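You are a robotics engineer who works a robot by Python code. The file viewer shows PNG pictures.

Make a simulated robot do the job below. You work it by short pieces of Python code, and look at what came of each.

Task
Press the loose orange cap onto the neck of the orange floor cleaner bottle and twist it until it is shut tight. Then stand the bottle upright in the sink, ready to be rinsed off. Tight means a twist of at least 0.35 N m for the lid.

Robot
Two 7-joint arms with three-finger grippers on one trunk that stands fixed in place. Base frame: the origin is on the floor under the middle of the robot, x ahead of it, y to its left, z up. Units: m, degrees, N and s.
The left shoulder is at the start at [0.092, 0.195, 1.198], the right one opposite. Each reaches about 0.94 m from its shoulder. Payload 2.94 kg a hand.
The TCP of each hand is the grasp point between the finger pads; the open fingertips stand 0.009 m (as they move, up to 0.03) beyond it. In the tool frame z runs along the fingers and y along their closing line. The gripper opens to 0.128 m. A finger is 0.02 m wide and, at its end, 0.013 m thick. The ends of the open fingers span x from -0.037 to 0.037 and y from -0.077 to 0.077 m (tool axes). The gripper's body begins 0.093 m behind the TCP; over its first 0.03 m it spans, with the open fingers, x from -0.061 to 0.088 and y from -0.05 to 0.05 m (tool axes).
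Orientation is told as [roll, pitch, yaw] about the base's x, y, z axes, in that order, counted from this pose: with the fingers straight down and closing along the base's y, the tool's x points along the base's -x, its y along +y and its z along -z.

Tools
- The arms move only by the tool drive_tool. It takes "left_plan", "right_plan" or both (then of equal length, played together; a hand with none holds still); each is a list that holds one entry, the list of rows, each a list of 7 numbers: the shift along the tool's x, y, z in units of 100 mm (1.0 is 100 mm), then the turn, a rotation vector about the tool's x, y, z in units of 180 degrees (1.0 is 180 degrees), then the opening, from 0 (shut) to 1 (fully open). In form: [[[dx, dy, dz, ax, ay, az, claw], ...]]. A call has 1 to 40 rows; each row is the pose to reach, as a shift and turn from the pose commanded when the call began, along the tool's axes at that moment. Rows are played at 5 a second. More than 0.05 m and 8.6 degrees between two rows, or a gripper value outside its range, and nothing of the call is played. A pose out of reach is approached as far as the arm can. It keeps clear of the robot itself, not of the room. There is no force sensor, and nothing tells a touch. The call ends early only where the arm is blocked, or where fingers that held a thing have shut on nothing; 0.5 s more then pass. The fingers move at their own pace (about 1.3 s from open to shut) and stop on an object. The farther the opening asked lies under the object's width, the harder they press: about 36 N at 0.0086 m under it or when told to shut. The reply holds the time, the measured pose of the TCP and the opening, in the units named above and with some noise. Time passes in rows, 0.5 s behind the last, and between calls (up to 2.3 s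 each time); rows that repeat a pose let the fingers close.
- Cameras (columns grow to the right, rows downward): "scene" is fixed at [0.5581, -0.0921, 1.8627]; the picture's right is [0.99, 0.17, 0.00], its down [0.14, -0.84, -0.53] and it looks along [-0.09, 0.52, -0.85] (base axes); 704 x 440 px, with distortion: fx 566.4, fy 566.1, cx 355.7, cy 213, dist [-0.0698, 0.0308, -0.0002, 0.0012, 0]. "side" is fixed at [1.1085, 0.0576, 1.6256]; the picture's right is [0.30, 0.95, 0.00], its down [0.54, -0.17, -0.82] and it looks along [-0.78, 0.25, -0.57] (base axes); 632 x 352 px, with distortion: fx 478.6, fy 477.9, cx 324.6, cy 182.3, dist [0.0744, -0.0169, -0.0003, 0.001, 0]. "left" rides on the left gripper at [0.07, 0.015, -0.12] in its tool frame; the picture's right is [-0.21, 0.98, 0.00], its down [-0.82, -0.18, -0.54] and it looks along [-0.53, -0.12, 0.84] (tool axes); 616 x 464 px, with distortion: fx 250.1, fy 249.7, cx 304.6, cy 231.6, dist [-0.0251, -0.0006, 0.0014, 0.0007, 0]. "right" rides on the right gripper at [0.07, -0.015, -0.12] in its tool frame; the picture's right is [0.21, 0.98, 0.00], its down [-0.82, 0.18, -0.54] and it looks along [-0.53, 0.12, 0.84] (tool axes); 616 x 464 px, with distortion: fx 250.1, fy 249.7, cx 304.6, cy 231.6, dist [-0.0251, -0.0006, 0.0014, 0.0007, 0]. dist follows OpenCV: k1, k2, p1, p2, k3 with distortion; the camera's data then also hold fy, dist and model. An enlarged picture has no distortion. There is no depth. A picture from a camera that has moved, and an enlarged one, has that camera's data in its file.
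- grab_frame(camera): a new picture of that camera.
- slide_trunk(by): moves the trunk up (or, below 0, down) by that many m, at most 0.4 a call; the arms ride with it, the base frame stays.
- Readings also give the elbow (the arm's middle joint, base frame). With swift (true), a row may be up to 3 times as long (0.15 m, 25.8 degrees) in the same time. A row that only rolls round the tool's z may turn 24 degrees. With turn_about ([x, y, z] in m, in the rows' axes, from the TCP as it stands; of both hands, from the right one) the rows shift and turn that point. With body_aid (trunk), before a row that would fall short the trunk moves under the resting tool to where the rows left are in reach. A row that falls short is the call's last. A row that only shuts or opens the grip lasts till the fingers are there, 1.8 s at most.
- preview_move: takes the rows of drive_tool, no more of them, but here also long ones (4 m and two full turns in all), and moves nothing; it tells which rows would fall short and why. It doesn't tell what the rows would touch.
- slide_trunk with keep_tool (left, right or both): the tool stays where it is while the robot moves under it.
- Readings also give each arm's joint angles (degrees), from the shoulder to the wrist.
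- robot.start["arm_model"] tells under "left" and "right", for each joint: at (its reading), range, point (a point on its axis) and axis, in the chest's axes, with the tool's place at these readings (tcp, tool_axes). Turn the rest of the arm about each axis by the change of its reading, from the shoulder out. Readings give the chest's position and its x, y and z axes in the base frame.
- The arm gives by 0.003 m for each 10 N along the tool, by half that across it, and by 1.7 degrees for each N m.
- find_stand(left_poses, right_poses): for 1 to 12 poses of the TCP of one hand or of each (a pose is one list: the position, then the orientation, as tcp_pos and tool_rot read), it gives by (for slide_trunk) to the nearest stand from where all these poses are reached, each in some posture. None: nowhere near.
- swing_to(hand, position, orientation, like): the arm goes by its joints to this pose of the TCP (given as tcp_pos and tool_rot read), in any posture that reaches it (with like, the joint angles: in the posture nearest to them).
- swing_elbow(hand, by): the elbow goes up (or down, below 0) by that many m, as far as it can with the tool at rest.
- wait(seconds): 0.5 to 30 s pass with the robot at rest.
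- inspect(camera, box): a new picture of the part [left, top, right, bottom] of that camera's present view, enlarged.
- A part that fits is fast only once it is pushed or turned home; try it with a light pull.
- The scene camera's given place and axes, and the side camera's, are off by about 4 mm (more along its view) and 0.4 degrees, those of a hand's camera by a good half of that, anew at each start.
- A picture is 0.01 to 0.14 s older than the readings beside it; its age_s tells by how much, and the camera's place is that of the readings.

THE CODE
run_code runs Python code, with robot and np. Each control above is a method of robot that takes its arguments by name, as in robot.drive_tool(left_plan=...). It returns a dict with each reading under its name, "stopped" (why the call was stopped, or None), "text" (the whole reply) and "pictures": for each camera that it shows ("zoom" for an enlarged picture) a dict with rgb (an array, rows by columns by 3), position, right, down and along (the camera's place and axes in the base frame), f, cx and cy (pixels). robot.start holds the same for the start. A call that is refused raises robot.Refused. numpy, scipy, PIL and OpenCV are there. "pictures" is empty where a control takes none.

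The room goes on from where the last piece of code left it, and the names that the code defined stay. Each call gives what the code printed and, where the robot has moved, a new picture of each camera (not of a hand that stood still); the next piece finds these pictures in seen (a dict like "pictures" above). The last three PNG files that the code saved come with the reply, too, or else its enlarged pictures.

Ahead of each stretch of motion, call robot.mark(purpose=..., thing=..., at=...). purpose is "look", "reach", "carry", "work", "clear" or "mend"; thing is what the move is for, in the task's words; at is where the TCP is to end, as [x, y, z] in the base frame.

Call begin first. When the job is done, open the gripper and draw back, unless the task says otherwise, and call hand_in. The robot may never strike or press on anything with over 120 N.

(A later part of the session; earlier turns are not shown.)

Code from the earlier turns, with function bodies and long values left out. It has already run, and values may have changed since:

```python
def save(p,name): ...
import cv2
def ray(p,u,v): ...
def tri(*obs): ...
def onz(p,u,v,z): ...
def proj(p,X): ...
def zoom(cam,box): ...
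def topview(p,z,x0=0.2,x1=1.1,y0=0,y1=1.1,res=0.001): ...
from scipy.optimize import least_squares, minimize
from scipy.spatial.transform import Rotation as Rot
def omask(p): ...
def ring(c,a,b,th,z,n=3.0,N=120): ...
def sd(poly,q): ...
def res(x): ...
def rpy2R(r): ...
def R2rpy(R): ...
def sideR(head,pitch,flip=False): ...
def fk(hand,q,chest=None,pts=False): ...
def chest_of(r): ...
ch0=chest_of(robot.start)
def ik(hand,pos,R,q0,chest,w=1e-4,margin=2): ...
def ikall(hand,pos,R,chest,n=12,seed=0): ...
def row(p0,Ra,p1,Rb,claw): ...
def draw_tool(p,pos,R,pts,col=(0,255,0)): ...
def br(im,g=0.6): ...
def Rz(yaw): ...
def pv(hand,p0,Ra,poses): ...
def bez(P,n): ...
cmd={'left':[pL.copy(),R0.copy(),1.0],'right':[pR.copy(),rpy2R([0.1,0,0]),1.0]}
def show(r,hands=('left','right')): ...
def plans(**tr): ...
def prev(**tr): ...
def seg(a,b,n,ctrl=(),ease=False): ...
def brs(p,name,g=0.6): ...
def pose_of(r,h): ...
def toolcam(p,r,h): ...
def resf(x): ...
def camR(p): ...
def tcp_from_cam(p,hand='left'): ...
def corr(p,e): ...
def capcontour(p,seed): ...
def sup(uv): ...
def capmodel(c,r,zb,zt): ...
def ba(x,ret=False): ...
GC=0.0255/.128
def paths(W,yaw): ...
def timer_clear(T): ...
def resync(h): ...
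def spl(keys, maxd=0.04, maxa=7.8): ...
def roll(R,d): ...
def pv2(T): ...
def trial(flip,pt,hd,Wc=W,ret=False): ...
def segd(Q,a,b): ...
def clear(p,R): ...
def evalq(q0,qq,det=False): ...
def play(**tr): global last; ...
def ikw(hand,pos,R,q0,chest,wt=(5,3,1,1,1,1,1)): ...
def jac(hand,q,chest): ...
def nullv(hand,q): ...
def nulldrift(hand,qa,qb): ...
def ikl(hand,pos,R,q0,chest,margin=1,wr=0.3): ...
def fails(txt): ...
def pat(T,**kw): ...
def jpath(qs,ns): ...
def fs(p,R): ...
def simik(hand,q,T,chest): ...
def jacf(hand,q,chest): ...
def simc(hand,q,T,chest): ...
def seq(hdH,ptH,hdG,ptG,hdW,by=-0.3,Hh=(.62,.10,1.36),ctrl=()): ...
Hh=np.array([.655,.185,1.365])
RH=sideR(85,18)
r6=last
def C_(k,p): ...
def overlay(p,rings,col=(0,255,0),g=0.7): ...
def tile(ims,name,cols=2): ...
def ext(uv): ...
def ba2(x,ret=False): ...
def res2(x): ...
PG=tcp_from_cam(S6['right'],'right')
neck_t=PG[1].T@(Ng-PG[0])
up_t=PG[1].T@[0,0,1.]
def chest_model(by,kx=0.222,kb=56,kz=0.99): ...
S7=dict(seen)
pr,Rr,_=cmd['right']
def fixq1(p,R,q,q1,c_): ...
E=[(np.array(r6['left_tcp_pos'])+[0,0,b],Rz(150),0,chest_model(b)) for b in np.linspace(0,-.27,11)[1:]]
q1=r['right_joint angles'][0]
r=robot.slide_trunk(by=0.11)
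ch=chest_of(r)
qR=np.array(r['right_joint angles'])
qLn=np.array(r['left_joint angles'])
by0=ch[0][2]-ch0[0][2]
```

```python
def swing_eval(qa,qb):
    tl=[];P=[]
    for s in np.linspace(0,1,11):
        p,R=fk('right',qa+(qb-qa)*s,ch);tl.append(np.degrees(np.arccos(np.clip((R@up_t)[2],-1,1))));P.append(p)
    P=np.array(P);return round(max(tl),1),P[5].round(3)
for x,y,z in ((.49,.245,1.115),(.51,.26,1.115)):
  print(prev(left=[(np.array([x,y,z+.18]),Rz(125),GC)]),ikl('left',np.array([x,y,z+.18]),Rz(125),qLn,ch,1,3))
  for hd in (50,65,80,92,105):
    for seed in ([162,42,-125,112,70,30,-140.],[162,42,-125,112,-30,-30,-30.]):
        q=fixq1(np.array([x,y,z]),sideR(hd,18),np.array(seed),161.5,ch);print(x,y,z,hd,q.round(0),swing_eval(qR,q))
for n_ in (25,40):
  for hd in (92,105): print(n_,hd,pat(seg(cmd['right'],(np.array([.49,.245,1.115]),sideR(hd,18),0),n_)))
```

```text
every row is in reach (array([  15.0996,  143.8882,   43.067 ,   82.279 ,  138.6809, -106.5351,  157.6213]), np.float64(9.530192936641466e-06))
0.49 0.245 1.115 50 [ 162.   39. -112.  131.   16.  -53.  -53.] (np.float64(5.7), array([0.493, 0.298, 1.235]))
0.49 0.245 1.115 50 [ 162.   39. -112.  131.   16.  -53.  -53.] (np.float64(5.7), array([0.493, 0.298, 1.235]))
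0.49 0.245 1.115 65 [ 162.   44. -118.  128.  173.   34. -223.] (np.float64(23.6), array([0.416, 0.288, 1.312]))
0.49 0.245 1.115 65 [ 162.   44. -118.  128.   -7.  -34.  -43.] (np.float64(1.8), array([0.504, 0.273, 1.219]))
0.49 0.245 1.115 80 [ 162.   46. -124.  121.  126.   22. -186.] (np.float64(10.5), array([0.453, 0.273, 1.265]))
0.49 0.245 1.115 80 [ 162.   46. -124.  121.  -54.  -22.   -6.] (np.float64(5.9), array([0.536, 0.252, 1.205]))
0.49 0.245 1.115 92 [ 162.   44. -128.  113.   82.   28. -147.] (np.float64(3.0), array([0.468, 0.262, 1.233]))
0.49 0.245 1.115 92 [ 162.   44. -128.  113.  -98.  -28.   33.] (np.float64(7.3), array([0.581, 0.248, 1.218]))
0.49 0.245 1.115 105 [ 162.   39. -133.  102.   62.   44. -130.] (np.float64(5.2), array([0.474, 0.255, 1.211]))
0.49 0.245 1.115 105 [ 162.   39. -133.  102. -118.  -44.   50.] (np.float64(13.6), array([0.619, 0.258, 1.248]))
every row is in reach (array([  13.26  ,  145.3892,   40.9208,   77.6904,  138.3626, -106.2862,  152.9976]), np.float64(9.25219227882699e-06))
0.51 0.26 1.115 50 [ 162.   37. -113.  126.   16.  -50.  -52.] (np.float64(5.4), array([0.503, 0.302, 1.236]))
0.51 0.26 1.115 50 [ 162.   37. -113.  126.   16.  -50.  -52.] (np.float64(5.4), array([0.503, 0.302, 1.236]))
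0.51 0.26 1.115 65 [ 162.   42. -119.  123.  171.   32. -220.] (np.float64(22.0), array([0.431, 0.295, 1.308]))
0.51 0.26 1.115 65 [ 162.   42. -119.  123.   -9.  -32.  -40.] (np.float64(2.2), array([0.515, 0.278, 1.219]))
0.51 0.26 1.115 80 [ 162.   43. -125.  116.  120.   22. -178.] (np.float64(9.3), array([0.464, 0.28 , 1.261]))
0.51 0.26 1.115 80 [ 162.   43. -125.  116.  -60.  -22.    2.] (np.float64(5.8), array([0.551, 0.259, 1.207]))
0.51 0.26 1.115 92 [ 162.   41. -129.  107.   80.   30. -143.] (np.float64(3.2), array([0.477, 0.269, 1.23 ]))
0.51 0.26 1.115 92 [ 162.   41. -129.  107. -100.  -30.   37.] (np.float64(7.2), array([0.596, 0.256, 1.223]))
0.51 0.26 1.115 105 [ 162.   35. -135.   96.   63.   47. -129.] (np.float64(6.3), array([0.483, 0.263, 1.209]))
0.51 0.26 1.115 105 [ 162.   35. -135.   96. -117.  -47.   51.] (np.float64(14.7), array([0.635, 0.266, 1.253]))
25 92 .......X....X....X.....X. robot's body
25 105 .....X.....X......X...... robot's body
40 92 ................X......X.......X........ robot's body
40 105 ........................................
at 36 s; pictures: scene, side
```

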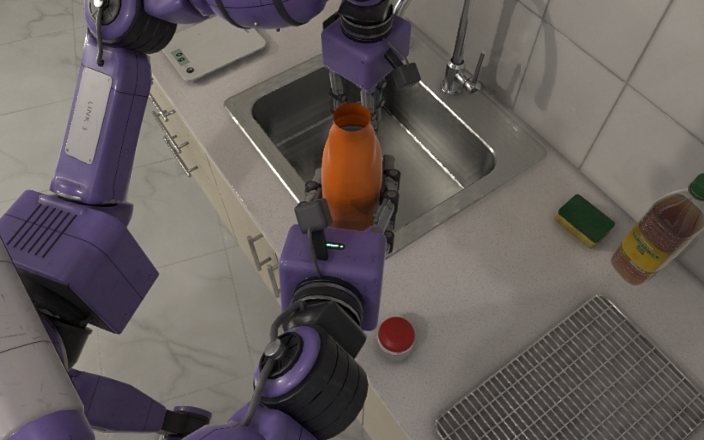

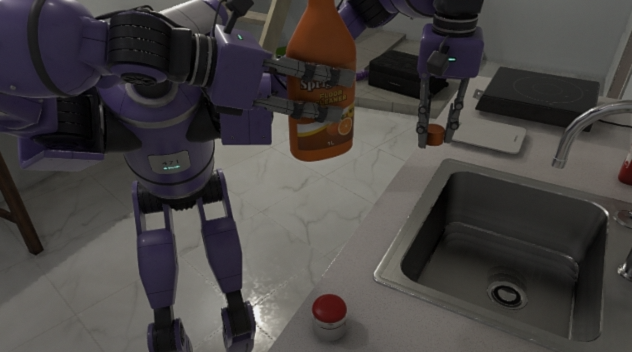

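```python
pw=np.array([.49,.245,1.11]);Rw=sideR(65,18)
q=fixq1(pw,Rw,np.array([162,44,-118,128,-7,-34,-43.]),163,ch);print(q.round(1),swing_eval(qR,q))
robot.mark(purpose='carry',thing='orange floor cleaner bottle, under the cap',at=pw.tolist())
r=robot.swing_to(hand='right',position=pw.tolist(),orientation=R2rpy(Rw).tolist(),like=q.tolist());last=r;cmd['right']=[pw.copy(),Rw,0.0];print(r['text'])
PR=tcp_from_cam(robot.grab_frame(camera='right')['pictures']['right'],'right');Np=PR[0]+PR[1]@neck_t;print(Np)
def zat(cam,P,w,h):
    p=robot.grab_frame(camera=cam)['pictures'][cam];u,v=proj(C_(cam,p),P)[0];H,Wd=p['rgb'].shape[:2]
    return zoom(cam,[max(0,u-w/2),max(0,v-h/2),min(Wd,u+w/2),min(H,v+h/2)])
w1=zat('side',Np,105,58);w2=zat('scene',Np,117,73);w3=zat('side',Np-[0,0,.11],200,160);w4=zat('scene',Np-[0,0,.11],160,120)
def bottle_rings(Nn,PR):
    Rb=PR[1]@PG[1].T
    return [(P-[0,0,1.1422])@Rb.T+Nn for P in [ring((0,0),.0493,.0302,np.radians(91),z,2.7) for z in (.915,1.067)]+[ring((0,0),.0169,.0169,0,1.1422,2)]]
tile([overlay(C_(k,p),bottle_rings(Np,PR)) for k,p in(('side',w1),('scene',w2),('side',w3),('scene',w4))],'a.png')
```

```text
[ 163.    42.8 -120.6  127.8   -9.7  -35.3  -38.8] (np.float64(2.3), array([0.505, 0.274, 1.213]))
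clock: 37.9
left_tcp_pos: [0.4695, 0.4577, 1.248]
left_tool_rot: [0.0, 0.3, 150.0]
left_opening: 0.0284
left_joint angles: [39.9, 133.0, 3.8, 80.3, 129.3, -105.7, 156.0]
left_elbow: [0.1511, 0.4671, 1.3753]
right_tcp_pos: [0.4913, 0.2439, 1.11]
right_tool_rot: [-0.2, 72.0, -115.0]
right_opening: 0.0615
right_joint angles: [161.5, 43.3, -119.1, 127.7, -8.2, -35.0, -41.4]
right_elbow: [0.3938, -0.2205, 1.3938]
trunk travel left (down, up): [-0.355, 0.192]
chest position: [0.0643, 0.0002, 1.1495]
chest axes: [[0.8504, -0.0001, -0.5261], [0.0, 1.0, -0.0002], [0.5261, 0.0002, 0.8504]]
[0.4919 0.2463 1.2309]
at 38 s; pictures: scene, right, side, a.png
```

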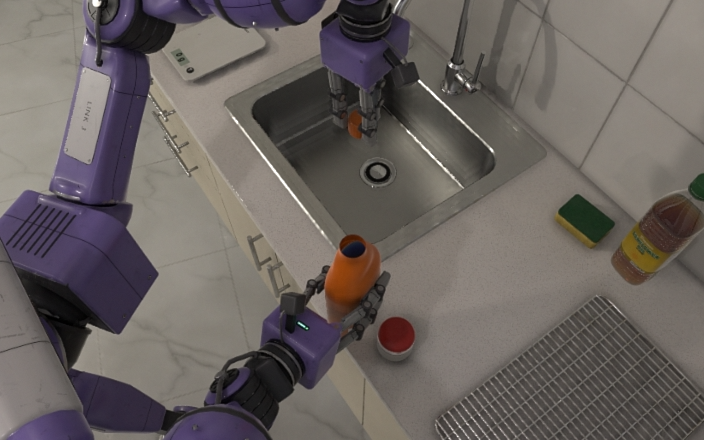

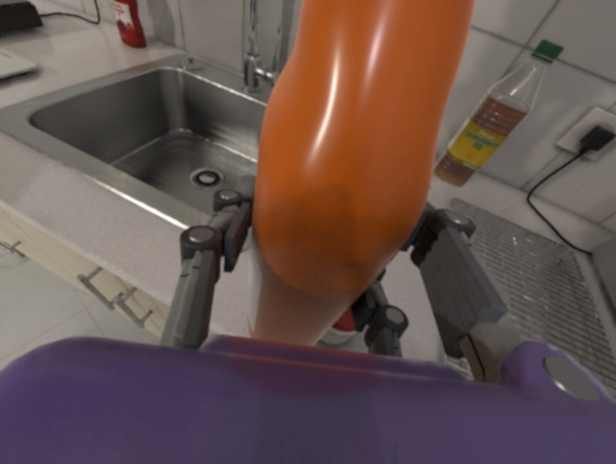

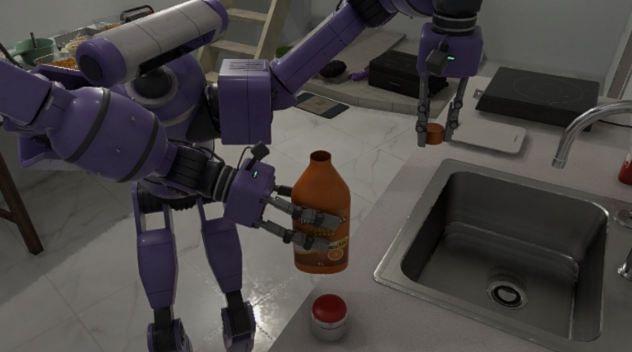

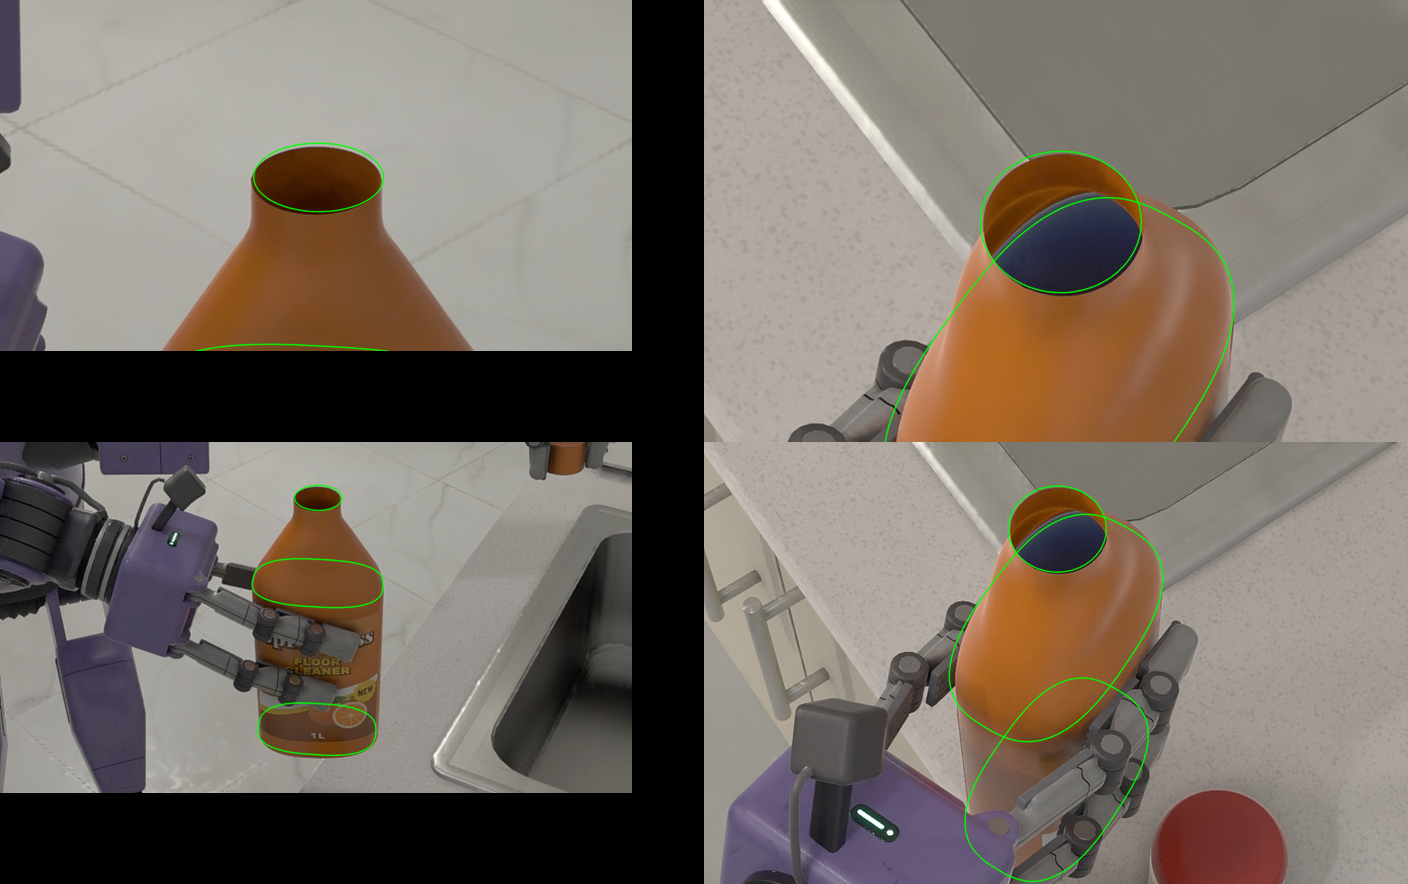

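```python
Nw,res_=tri((C_('side',w1),317.5,180),(C_('scene',w2),1062-704,224));print(Nw,res_,'bottle axis',PR[1]@up_t)
cap_t=np.array([0,0.0052,0.036])
resync('left');cmd['left'][1]=Rz(150)
Rh=Rz(130);hov=Nw+[0,0,.012]-Rh@cap_t
T=seg(cmd['left'],(hov,Rh,GC),8,ctrl=([hov[0],hov[1]+.09,hov[2]+.03],),ease=True)
t=prev(left=T);print(t);assert t.startswith('every')
robot.mark(purpose='carry',thing='orange cap onto the neck of the floor cleaner bottle',at=(hov-[0,0,.02]).tolist())
r=play(left=T);show(r);r9=r
def tcpnow(h): return tcp_from_cam(robot.grab_frame(camera=h)['pictures'][h],h)
def look(name='a.png',draw=True):
    global PL,PR,Np,V
    PL=tcpnow('left');PR=tcpnow('right');Np=PR[0]+PR[1]@neck_t2
    V=[('side',zat('side',Np+[0,0,.015],105,58)),('scene',zat('scene',Np,117,73)),('left',zoom('left',[250,120,380,250]))]
    capr=[PL[0]+(ring(cap_t[:2],.0195,.0195,0,z,2))@PL[1].T for z in (cap_t[2],cap_t[2]-.022)]
    R_=capr+bottle_rings(Np,PR)[1:] if draw else []
    tile([overlay(C_(k,p),R_,g=.6) for k,p in V]+[br(V[2][1]['rgb'])],name)
    print('cap bottom',PL[0]+PL[1]@cap_t,'neck',Np,'diff',PL[0]+PL[1]@cap_t-Np,'L rpy',R2rpy(PL[1]),'bottle axis',PR[1]@up_t)
neck_t2=PR[1].T@(Nw-PR[0])
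look()
```

```text
[0.4923 0.246  1.2301] [0.0, 0.0] bottle axis [ 0.0037 -0.0025  1.    ]
every row is in reach
t 39.9 stopped None
  left [0.4959, 0.2469, 1.2797] [0.1, -0.3, 130.2] 0.0284 [17.9, 145.3, 35.6, 84.4, 140.9, -102.4, 160.1] | cmd [0.4963, 0.2494, 1.2781] [0.0, 0.0, 130.0]
  right [0.4913, 0.2438, 1.1101] [-0.2, 72.1, -114.9] 0.0607 [161.2, 43.3, -119.0, 127.7, -8.4, -35.0, -41.4] | cmd [0.49, 0.245, 1.11] [0.0, 72.0, -115.0]
cap bottom [0.4917 0.2451 1.2423] neck [0.4922 0.2458 1.2303] diff [-0.0005 -0.0007  0.0121] L rpy [  0.1449  -0.2944 130.2145] bottle axis [ 0.0029 -0.0032  1.    ]
at 40 s; pictures: scene, left, side, a.png
```

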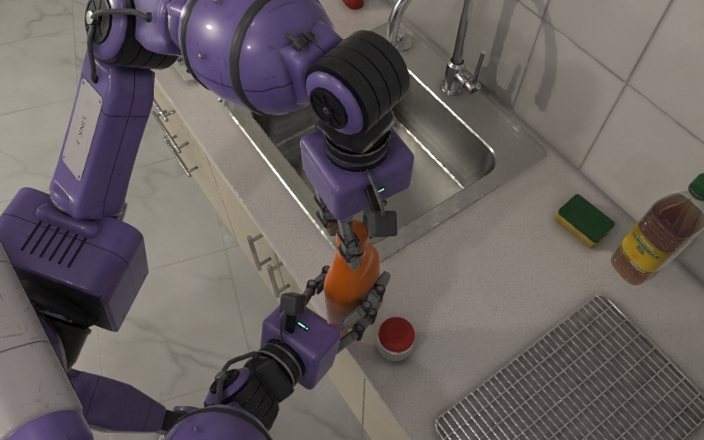

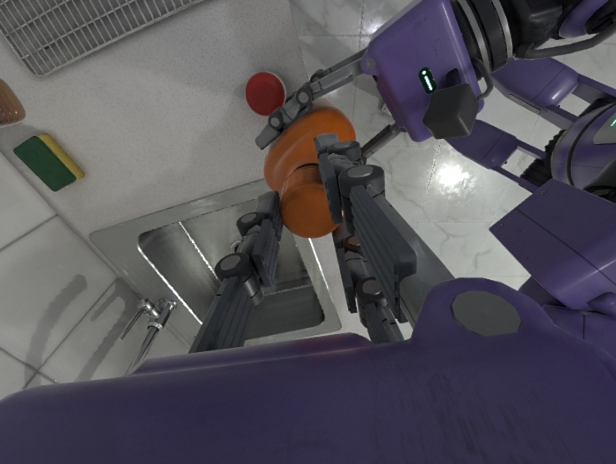

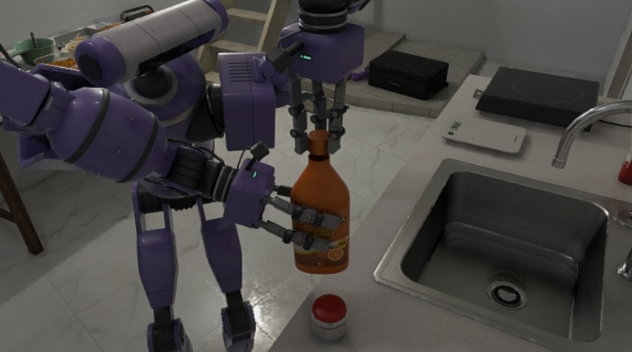

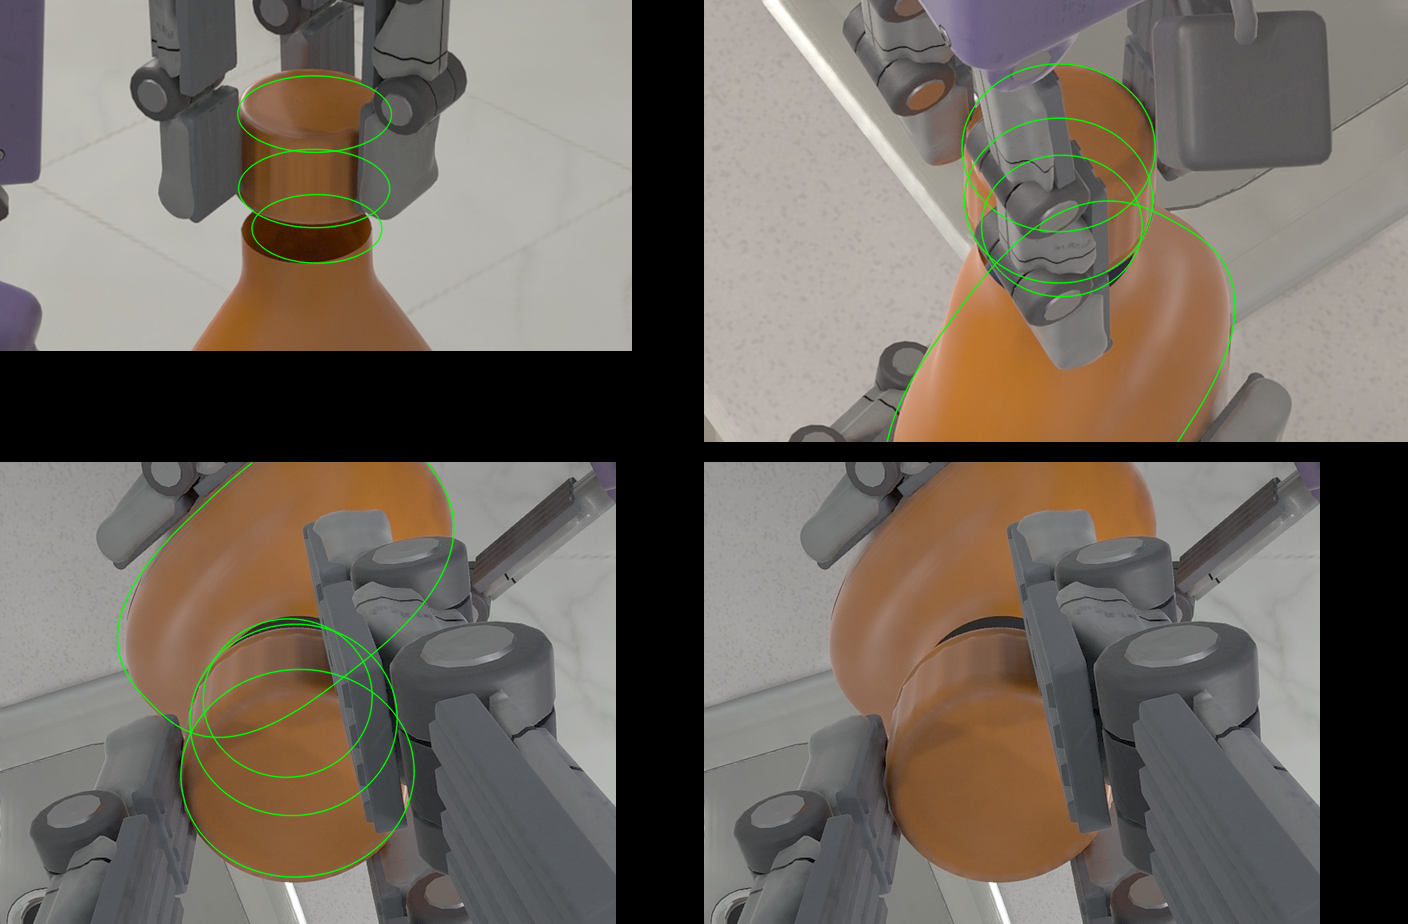

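```python
x3=zat('side',Np-[0,0,.11],200,160);x4=zat('scene',Np-[0,0,.11],160,120);xr=robot.grab_frame(camera='right')['pictures']['right']
def mix(a,b):
    ga=br(cv2.cvtColor(a,cv2.COLOR_RGB2GRAY));gb=br(cv2.cvtColor(b,cv2.COLOR_RGB2GRAY));return np.stack([ga,gb,gb],2)
tile([overlay(C_('side',x3),bottle_rings(Np,PR)),overlay(C_('scene',x4),bottle_rings(Np,PR)),mix(S7['right']['rgb'],xr['rgb']),br(V[0][1]['rgb']),br(V[1][1]['rgb']),br(xr['rgb'])],'a.png')
print(w3['cx'],x3['cx'],w3['cy'],x3['cy'])
```

```text
326.0 326.0 114.8 114.8
at 40 s; pictures: a.png
```

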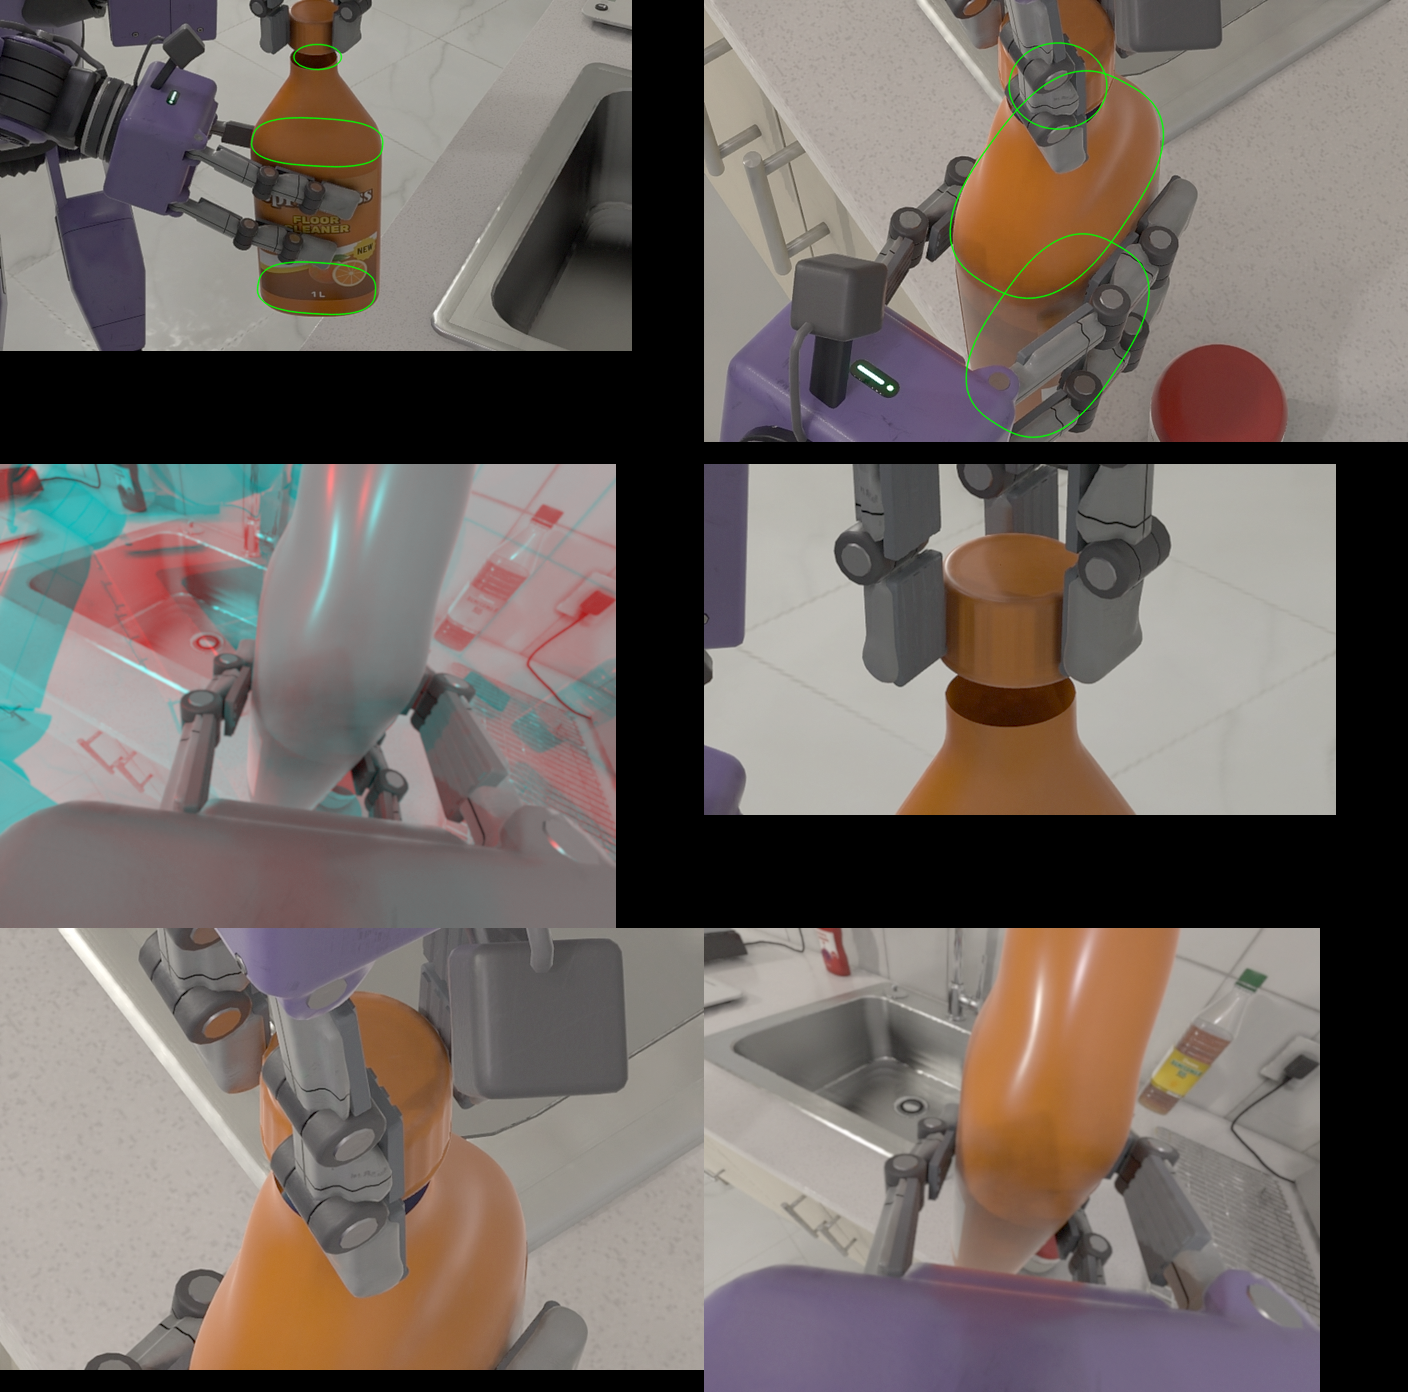

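```python
VC=[C_(k,p) for k,p in V]
npts=[[(242,230),(372,230),(307,263)],[(275,252),(297,283),(431,255),(408,285)],[(233,184),(266,160),(293,154),(319,158)]]
def rn(x): return np.concatenate([sd(proj(p,ring(x,.0169,.0169,0,x[2],2)).astype(np.float32),q) for p,q in zip(VC,npts)])
f=least_squares(rn,Np,diff_step=1e-4,x_scale=.001);print('neck',f.x,f.fun.round(1));Nw=f.x
cpts=[[(240,112),(314,70),(314,223),(241,180)],[(260,170),(452,155),(360,65),(440,240)],[(296,166),(298,420),(182,315),(198,230)]]
def rc(x):
    M=capmodel(x,.0196,x[2],x[2]+.0241);return np.concatenate([sd(cv2.convexHull(proj(p,M).astype(np.float32)),q) for p,q in zip(VC,cpts)])
f=least_squares(rc,PL[0]+PL[1]@cap_t,diff_step=1e-4,x_scale=.001);print('cap',f.x,f.fun.round(1),PL[1].T@(f.x-PL[0]));Cb=f.x
print('diff',Cb-Nw)
```

```text
neck [0.4911 0.2443 1.2301] [-3.3  2.6 -1.5  0.7  0.3 -4.2 -3.4  3.2  2.1  1.6  2.9]
cap [0.4916 0.2455 1.2427] [ 1.7 -0.5  2.5  2.1  2.2 -1.7  5.  -4.1  2.  -1.   2.2  3.5] [-0.0003  0.005   0.0357]
diff [0.0005 0.0011 0.0125]
at 40 s; pictures: none, as the robot has not moved
```

```python
ax=np.array([-0.002,-0.013,1]);ax/=np.linalg.norm(ax)
Nw=Cb-[0.0007,0.0016,0.0125];neck_t2=PR[1].T@(Nw-PR[0]);PR0=PR
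cmd['left']=[PL[0].copy(),PL[1].copy(),GC]
cap_t=np.array([-0.0001,0.0051,0.0357])
Rt=Rot.from_rotvec(np.cross(-PL[1][:,2],ax)).as_matrix()@PL[1]
def pose(depth,turn,claw): 
    R=roll(Rt,turn);return (Nw-ax*depth-R@cap_t,R,claw)
def state():
    L=tcpnow('left');R=tcpnow('right');Nn=R[0]+R[1]@neck_t2
    e=np.degrees(Rot.from_matrix(cmd['left'][1].T@L[1]).as_rotvec())
    print('L pos err mm',((L[0]-cmd['left'][0])*1000).round(1),'rot err (tool) deg',e.round(2),'| R shift mm',((R[0]-PR0[0])*1000).round(1),'rot',np.degrees(Rot.from_matrix(R[1]@PR0[1].T).as_rotvec()).round(2),'| cap-neck mm',((L[0]+L[1]@cap_t-Nn)*1000).round(1),'open',last['left_opening'],last['right_opening'],last['left_joint angles'])
robot.mark(purpose='work',thing='orange cap, pressed onto the neck',at=pose(.010,0,GC)[0].tolist())
r=play(left=[pose(d,0,GC) for d in (-.008,-.003,.001,.005,.008)]);state();look(draw=False)
```

```text
L pos err mm [-0.4  1.1  1.9] rot err (tool) deg [0.51 0.14 0.04] | R shift mm [-0.7  0.7 -2.5] rot [-0.37  0.04  0.03] | cap-neck mm [ 0.6 -0.1 -3.6] open 0.0288 0.0607 [18.7, 144.0, 34.8, 88.7, 139.3, -99.6, 161.8]
cap bottom [0.4909 0.2452 1.2241] neck [0.4903 0.2453 1.2276] diff [ 0.0006 -0.0001 -0.0036] L rpy [ -1.0772  -0.3563 130.1738] bottle axis [0.0036 0.0032 1.    ]
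at 41 s; pictures: scene, left, side, a.png
```

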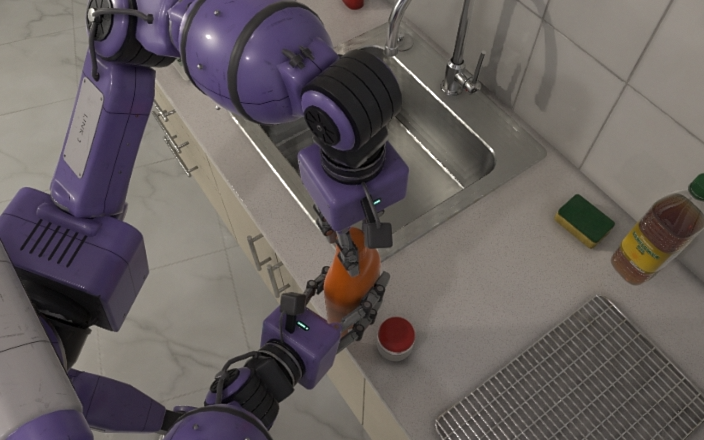

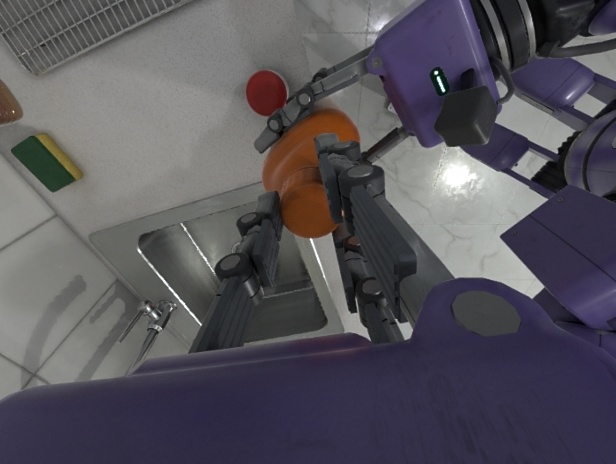

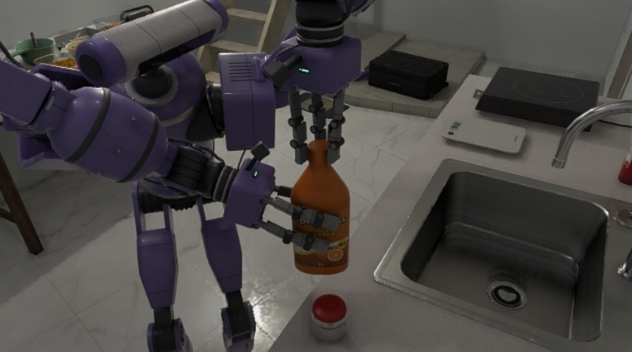

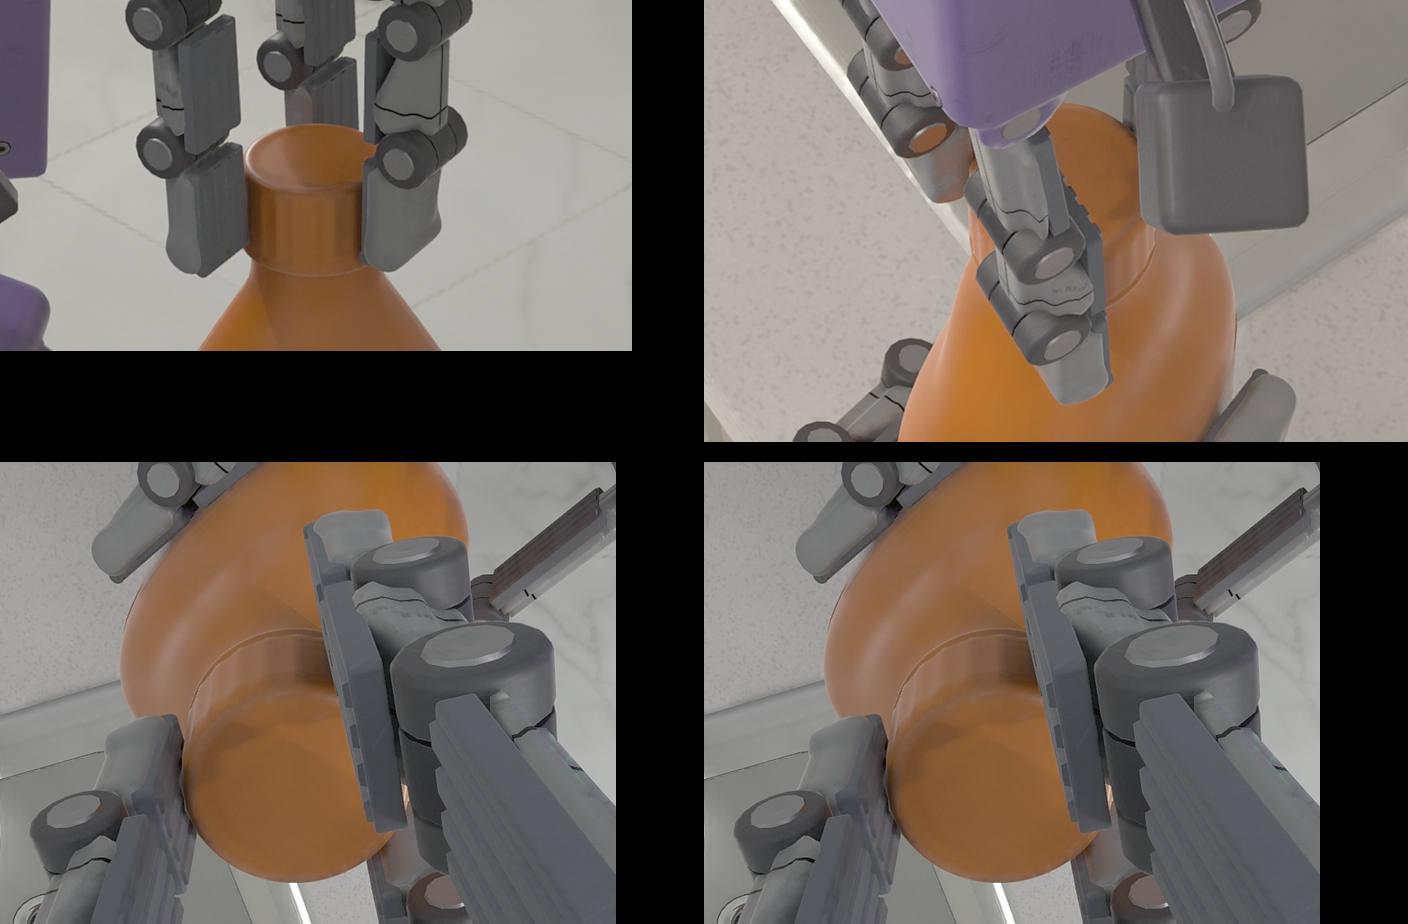

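```python
G2=0.0222/.128
robot.mark(purpose='work',thing='orange cap, twisted shut',at=pose(.010,120,G2)[0].tolist())
T=[pose(.008,0,G2)]+[pose(.008+.001*a/119,a,G2) for a in np.arange(8.5,119.1,8.5)]
t=prev(left=T);print(t);assert t.startswith('every')
r=play(left=T);state();look(draw=False)
```

```text
every row is in reach
L pos err mm [0.2 0.3 1.4] rot err (tool) deg [ 0.03  0.04 -0.18] | R shift mm [ 1.  -0.2 -1.9] rot [-0.26  0.17 -0.16] | cap-neck mm [-1.2  0.  -5.7] open 0.0284 0.0607 [6.0, 138.6, 55.4, 88.3, 132.4, -106.1, 50.9]
cap bottom [0.4911 0.2442 1.2226] neck [0.4923 0.2442 1.2283] diff [-0.0012  0.     -0.0057] L rpy [ 0.6751 -0.2168 11.395 ] bottle axis [0.0058 0.0013 1.    ]
at 45 s; pictures: scene, left, side, a.png
```

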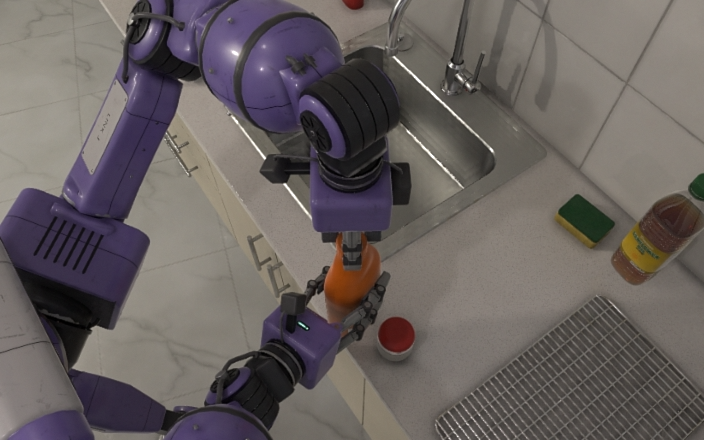

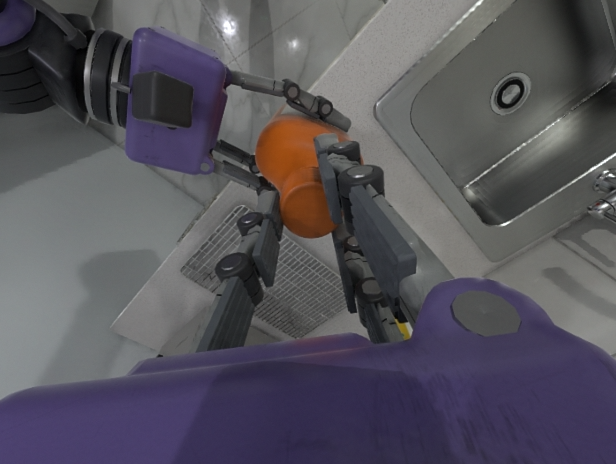

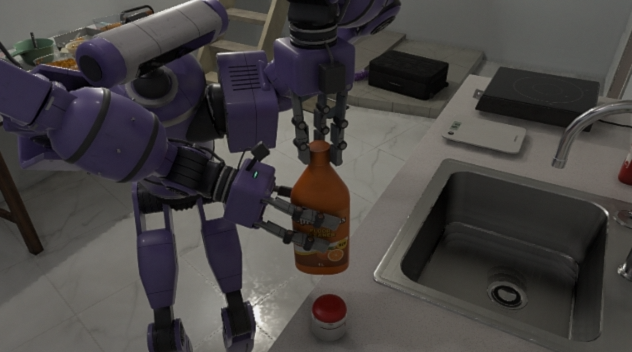

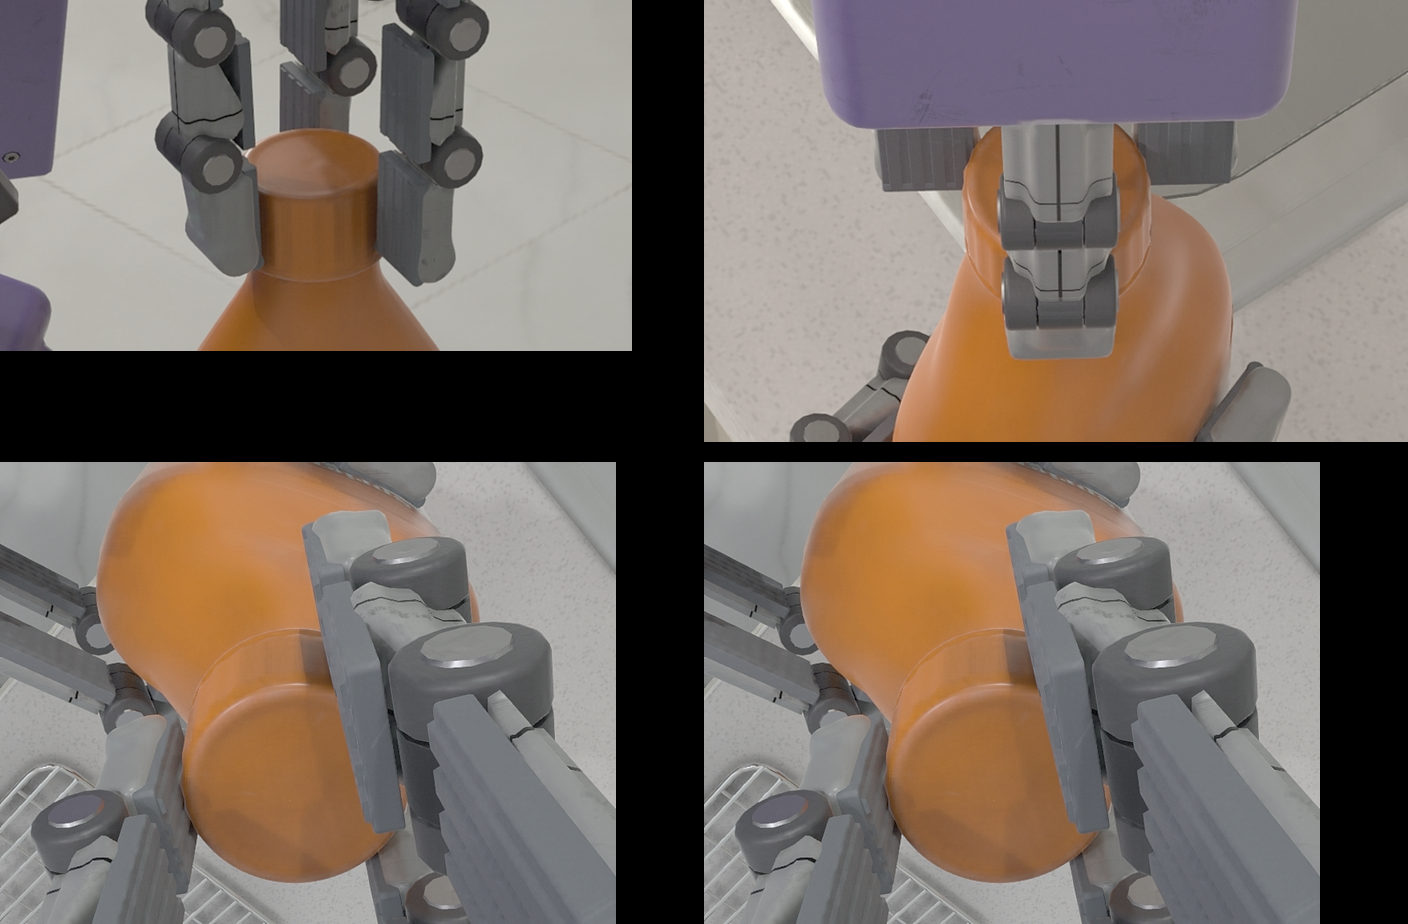

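```python
cur=[119.,.009]
def twist(to,depth,step=8.5,claw=None):
    claw=G2 if claw is None else claw
    n=int(np.ceil(abs(to-cur[0])/step-1e-9));T=[pose(cur[1]+(depth-cur[1])*s,cur[0]+(to-cur[0])*s,claw) for s in np.linspace(0,1,n+1)[1:]]
    t=prev(left=T);assert t.startswith('every'),t
    r=play(left=T);cur[:]=[to,depth];print(to,end=' ');state();return r
r=twist(255,.0108);look(draw=False)
```

```text
255 L pos err mm [-0.3  0.8  4.2] rot err (tool) deg [ 0.42  0.21 -0.61] | R shift mm [ 0.9 -0.2 -2.4] rot [-0.56  0.26 -0.69] | cap-neck mm [-1.9  0.2 -4.3] open 0.0284 0.0607 [-6.5, 134.5, 73.4, 89.3, 126.1, -111.9, -80.2]
cap bottom [0.4905 0.2451 1.2235] neck [0.4924 0.2449 1.2278] diff [-0.0019  0.0002 -0.0043] L rpy [  -0.7401    0.8921 -124.1783] bottle axis [0.0074 0.0065 1.    ]
at 48 s; pictures: scene, left, side, a.png
```

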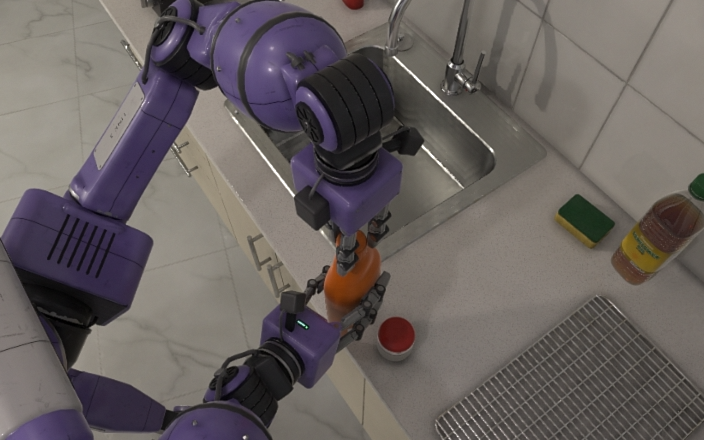

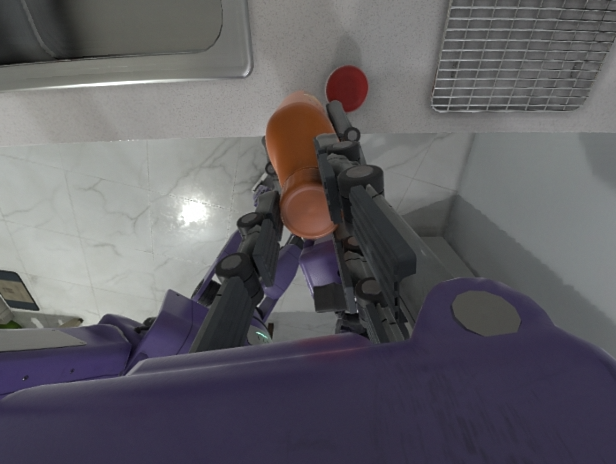

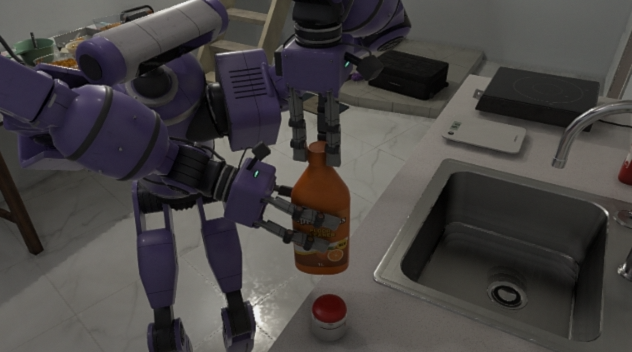

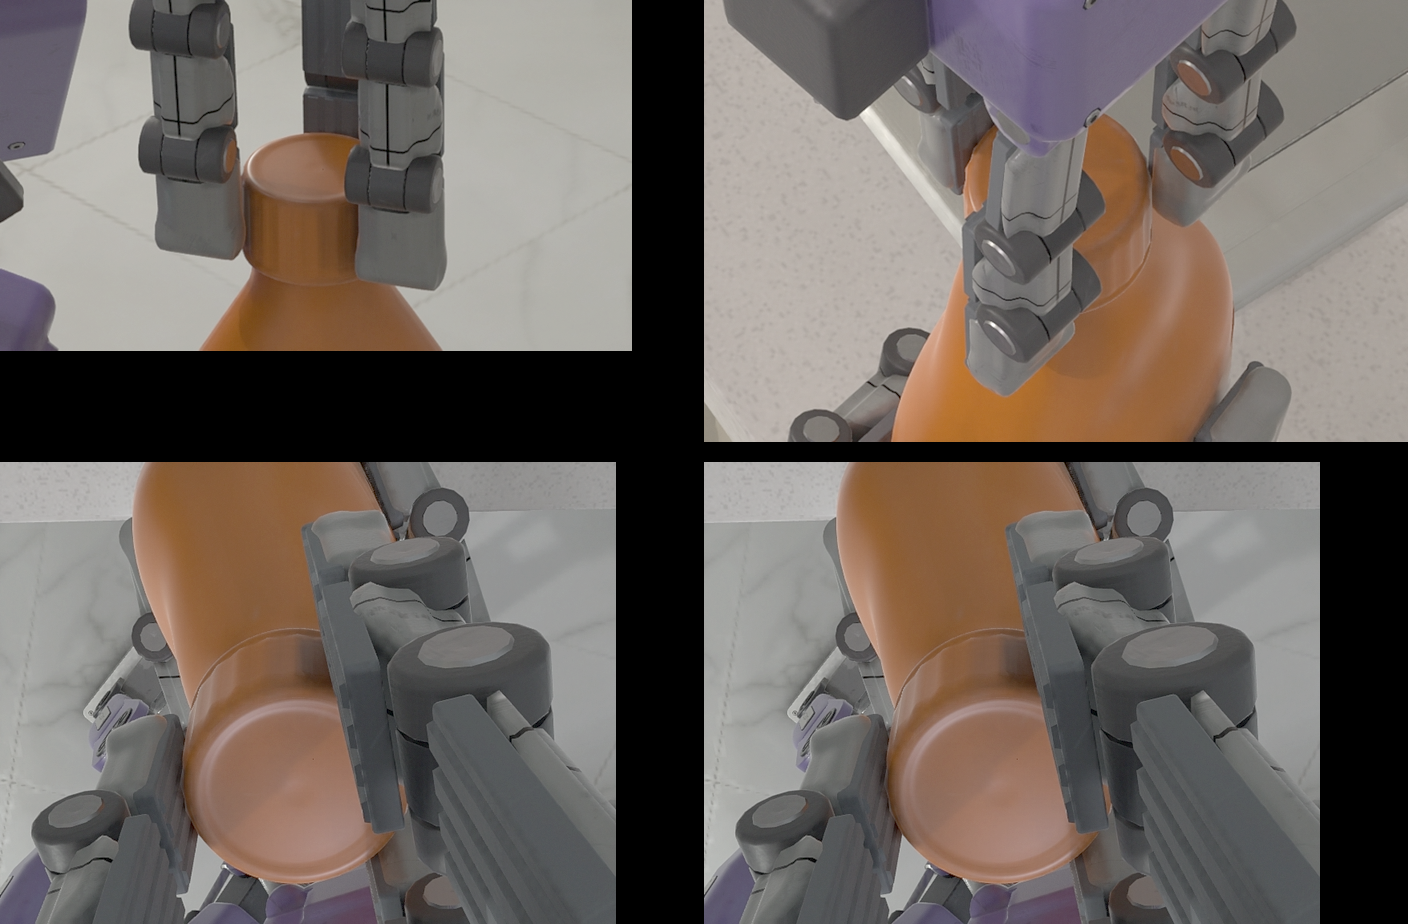

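```python
def snaps(): return {'r':robot.grab_frame(camera='right')['pictures']['right'],'l':zoom('left',[268,155,348,240]),'s':zoom('side',[250,120,390,285]),'c':zoom('scene',[250,200,420,400]),'n':zoom('side',[285,130,355,180])}
A=snaps()
r=twist(267,.0108,step=6);B_=snaps()
def cmp(A,B,name='a.png'): tile([mix(A[k]['rgb'],B[k]['rgb']) for k in 'rlsc']+[br(A['l']['rgb']),br(B['l']['rgb'])],name)
cmp(A,B_)
```

```text
267 L pos err mm [1.  0.6 2.9] rot err (tool) deg [ 0.52 -0.08 -1.14] | R shift mm [ 1.1  0.6 -1.5] rot [-0.47  0.36 -1.03] | cap-neck mm [-1.  -0.6 -6.5] open 0.0284 0.06 [-7.3, 134.4, 74.2, 88.9, 125.9, -112.1, -91.8]
at 49 s; pictures: scene, left, side, a.png
```

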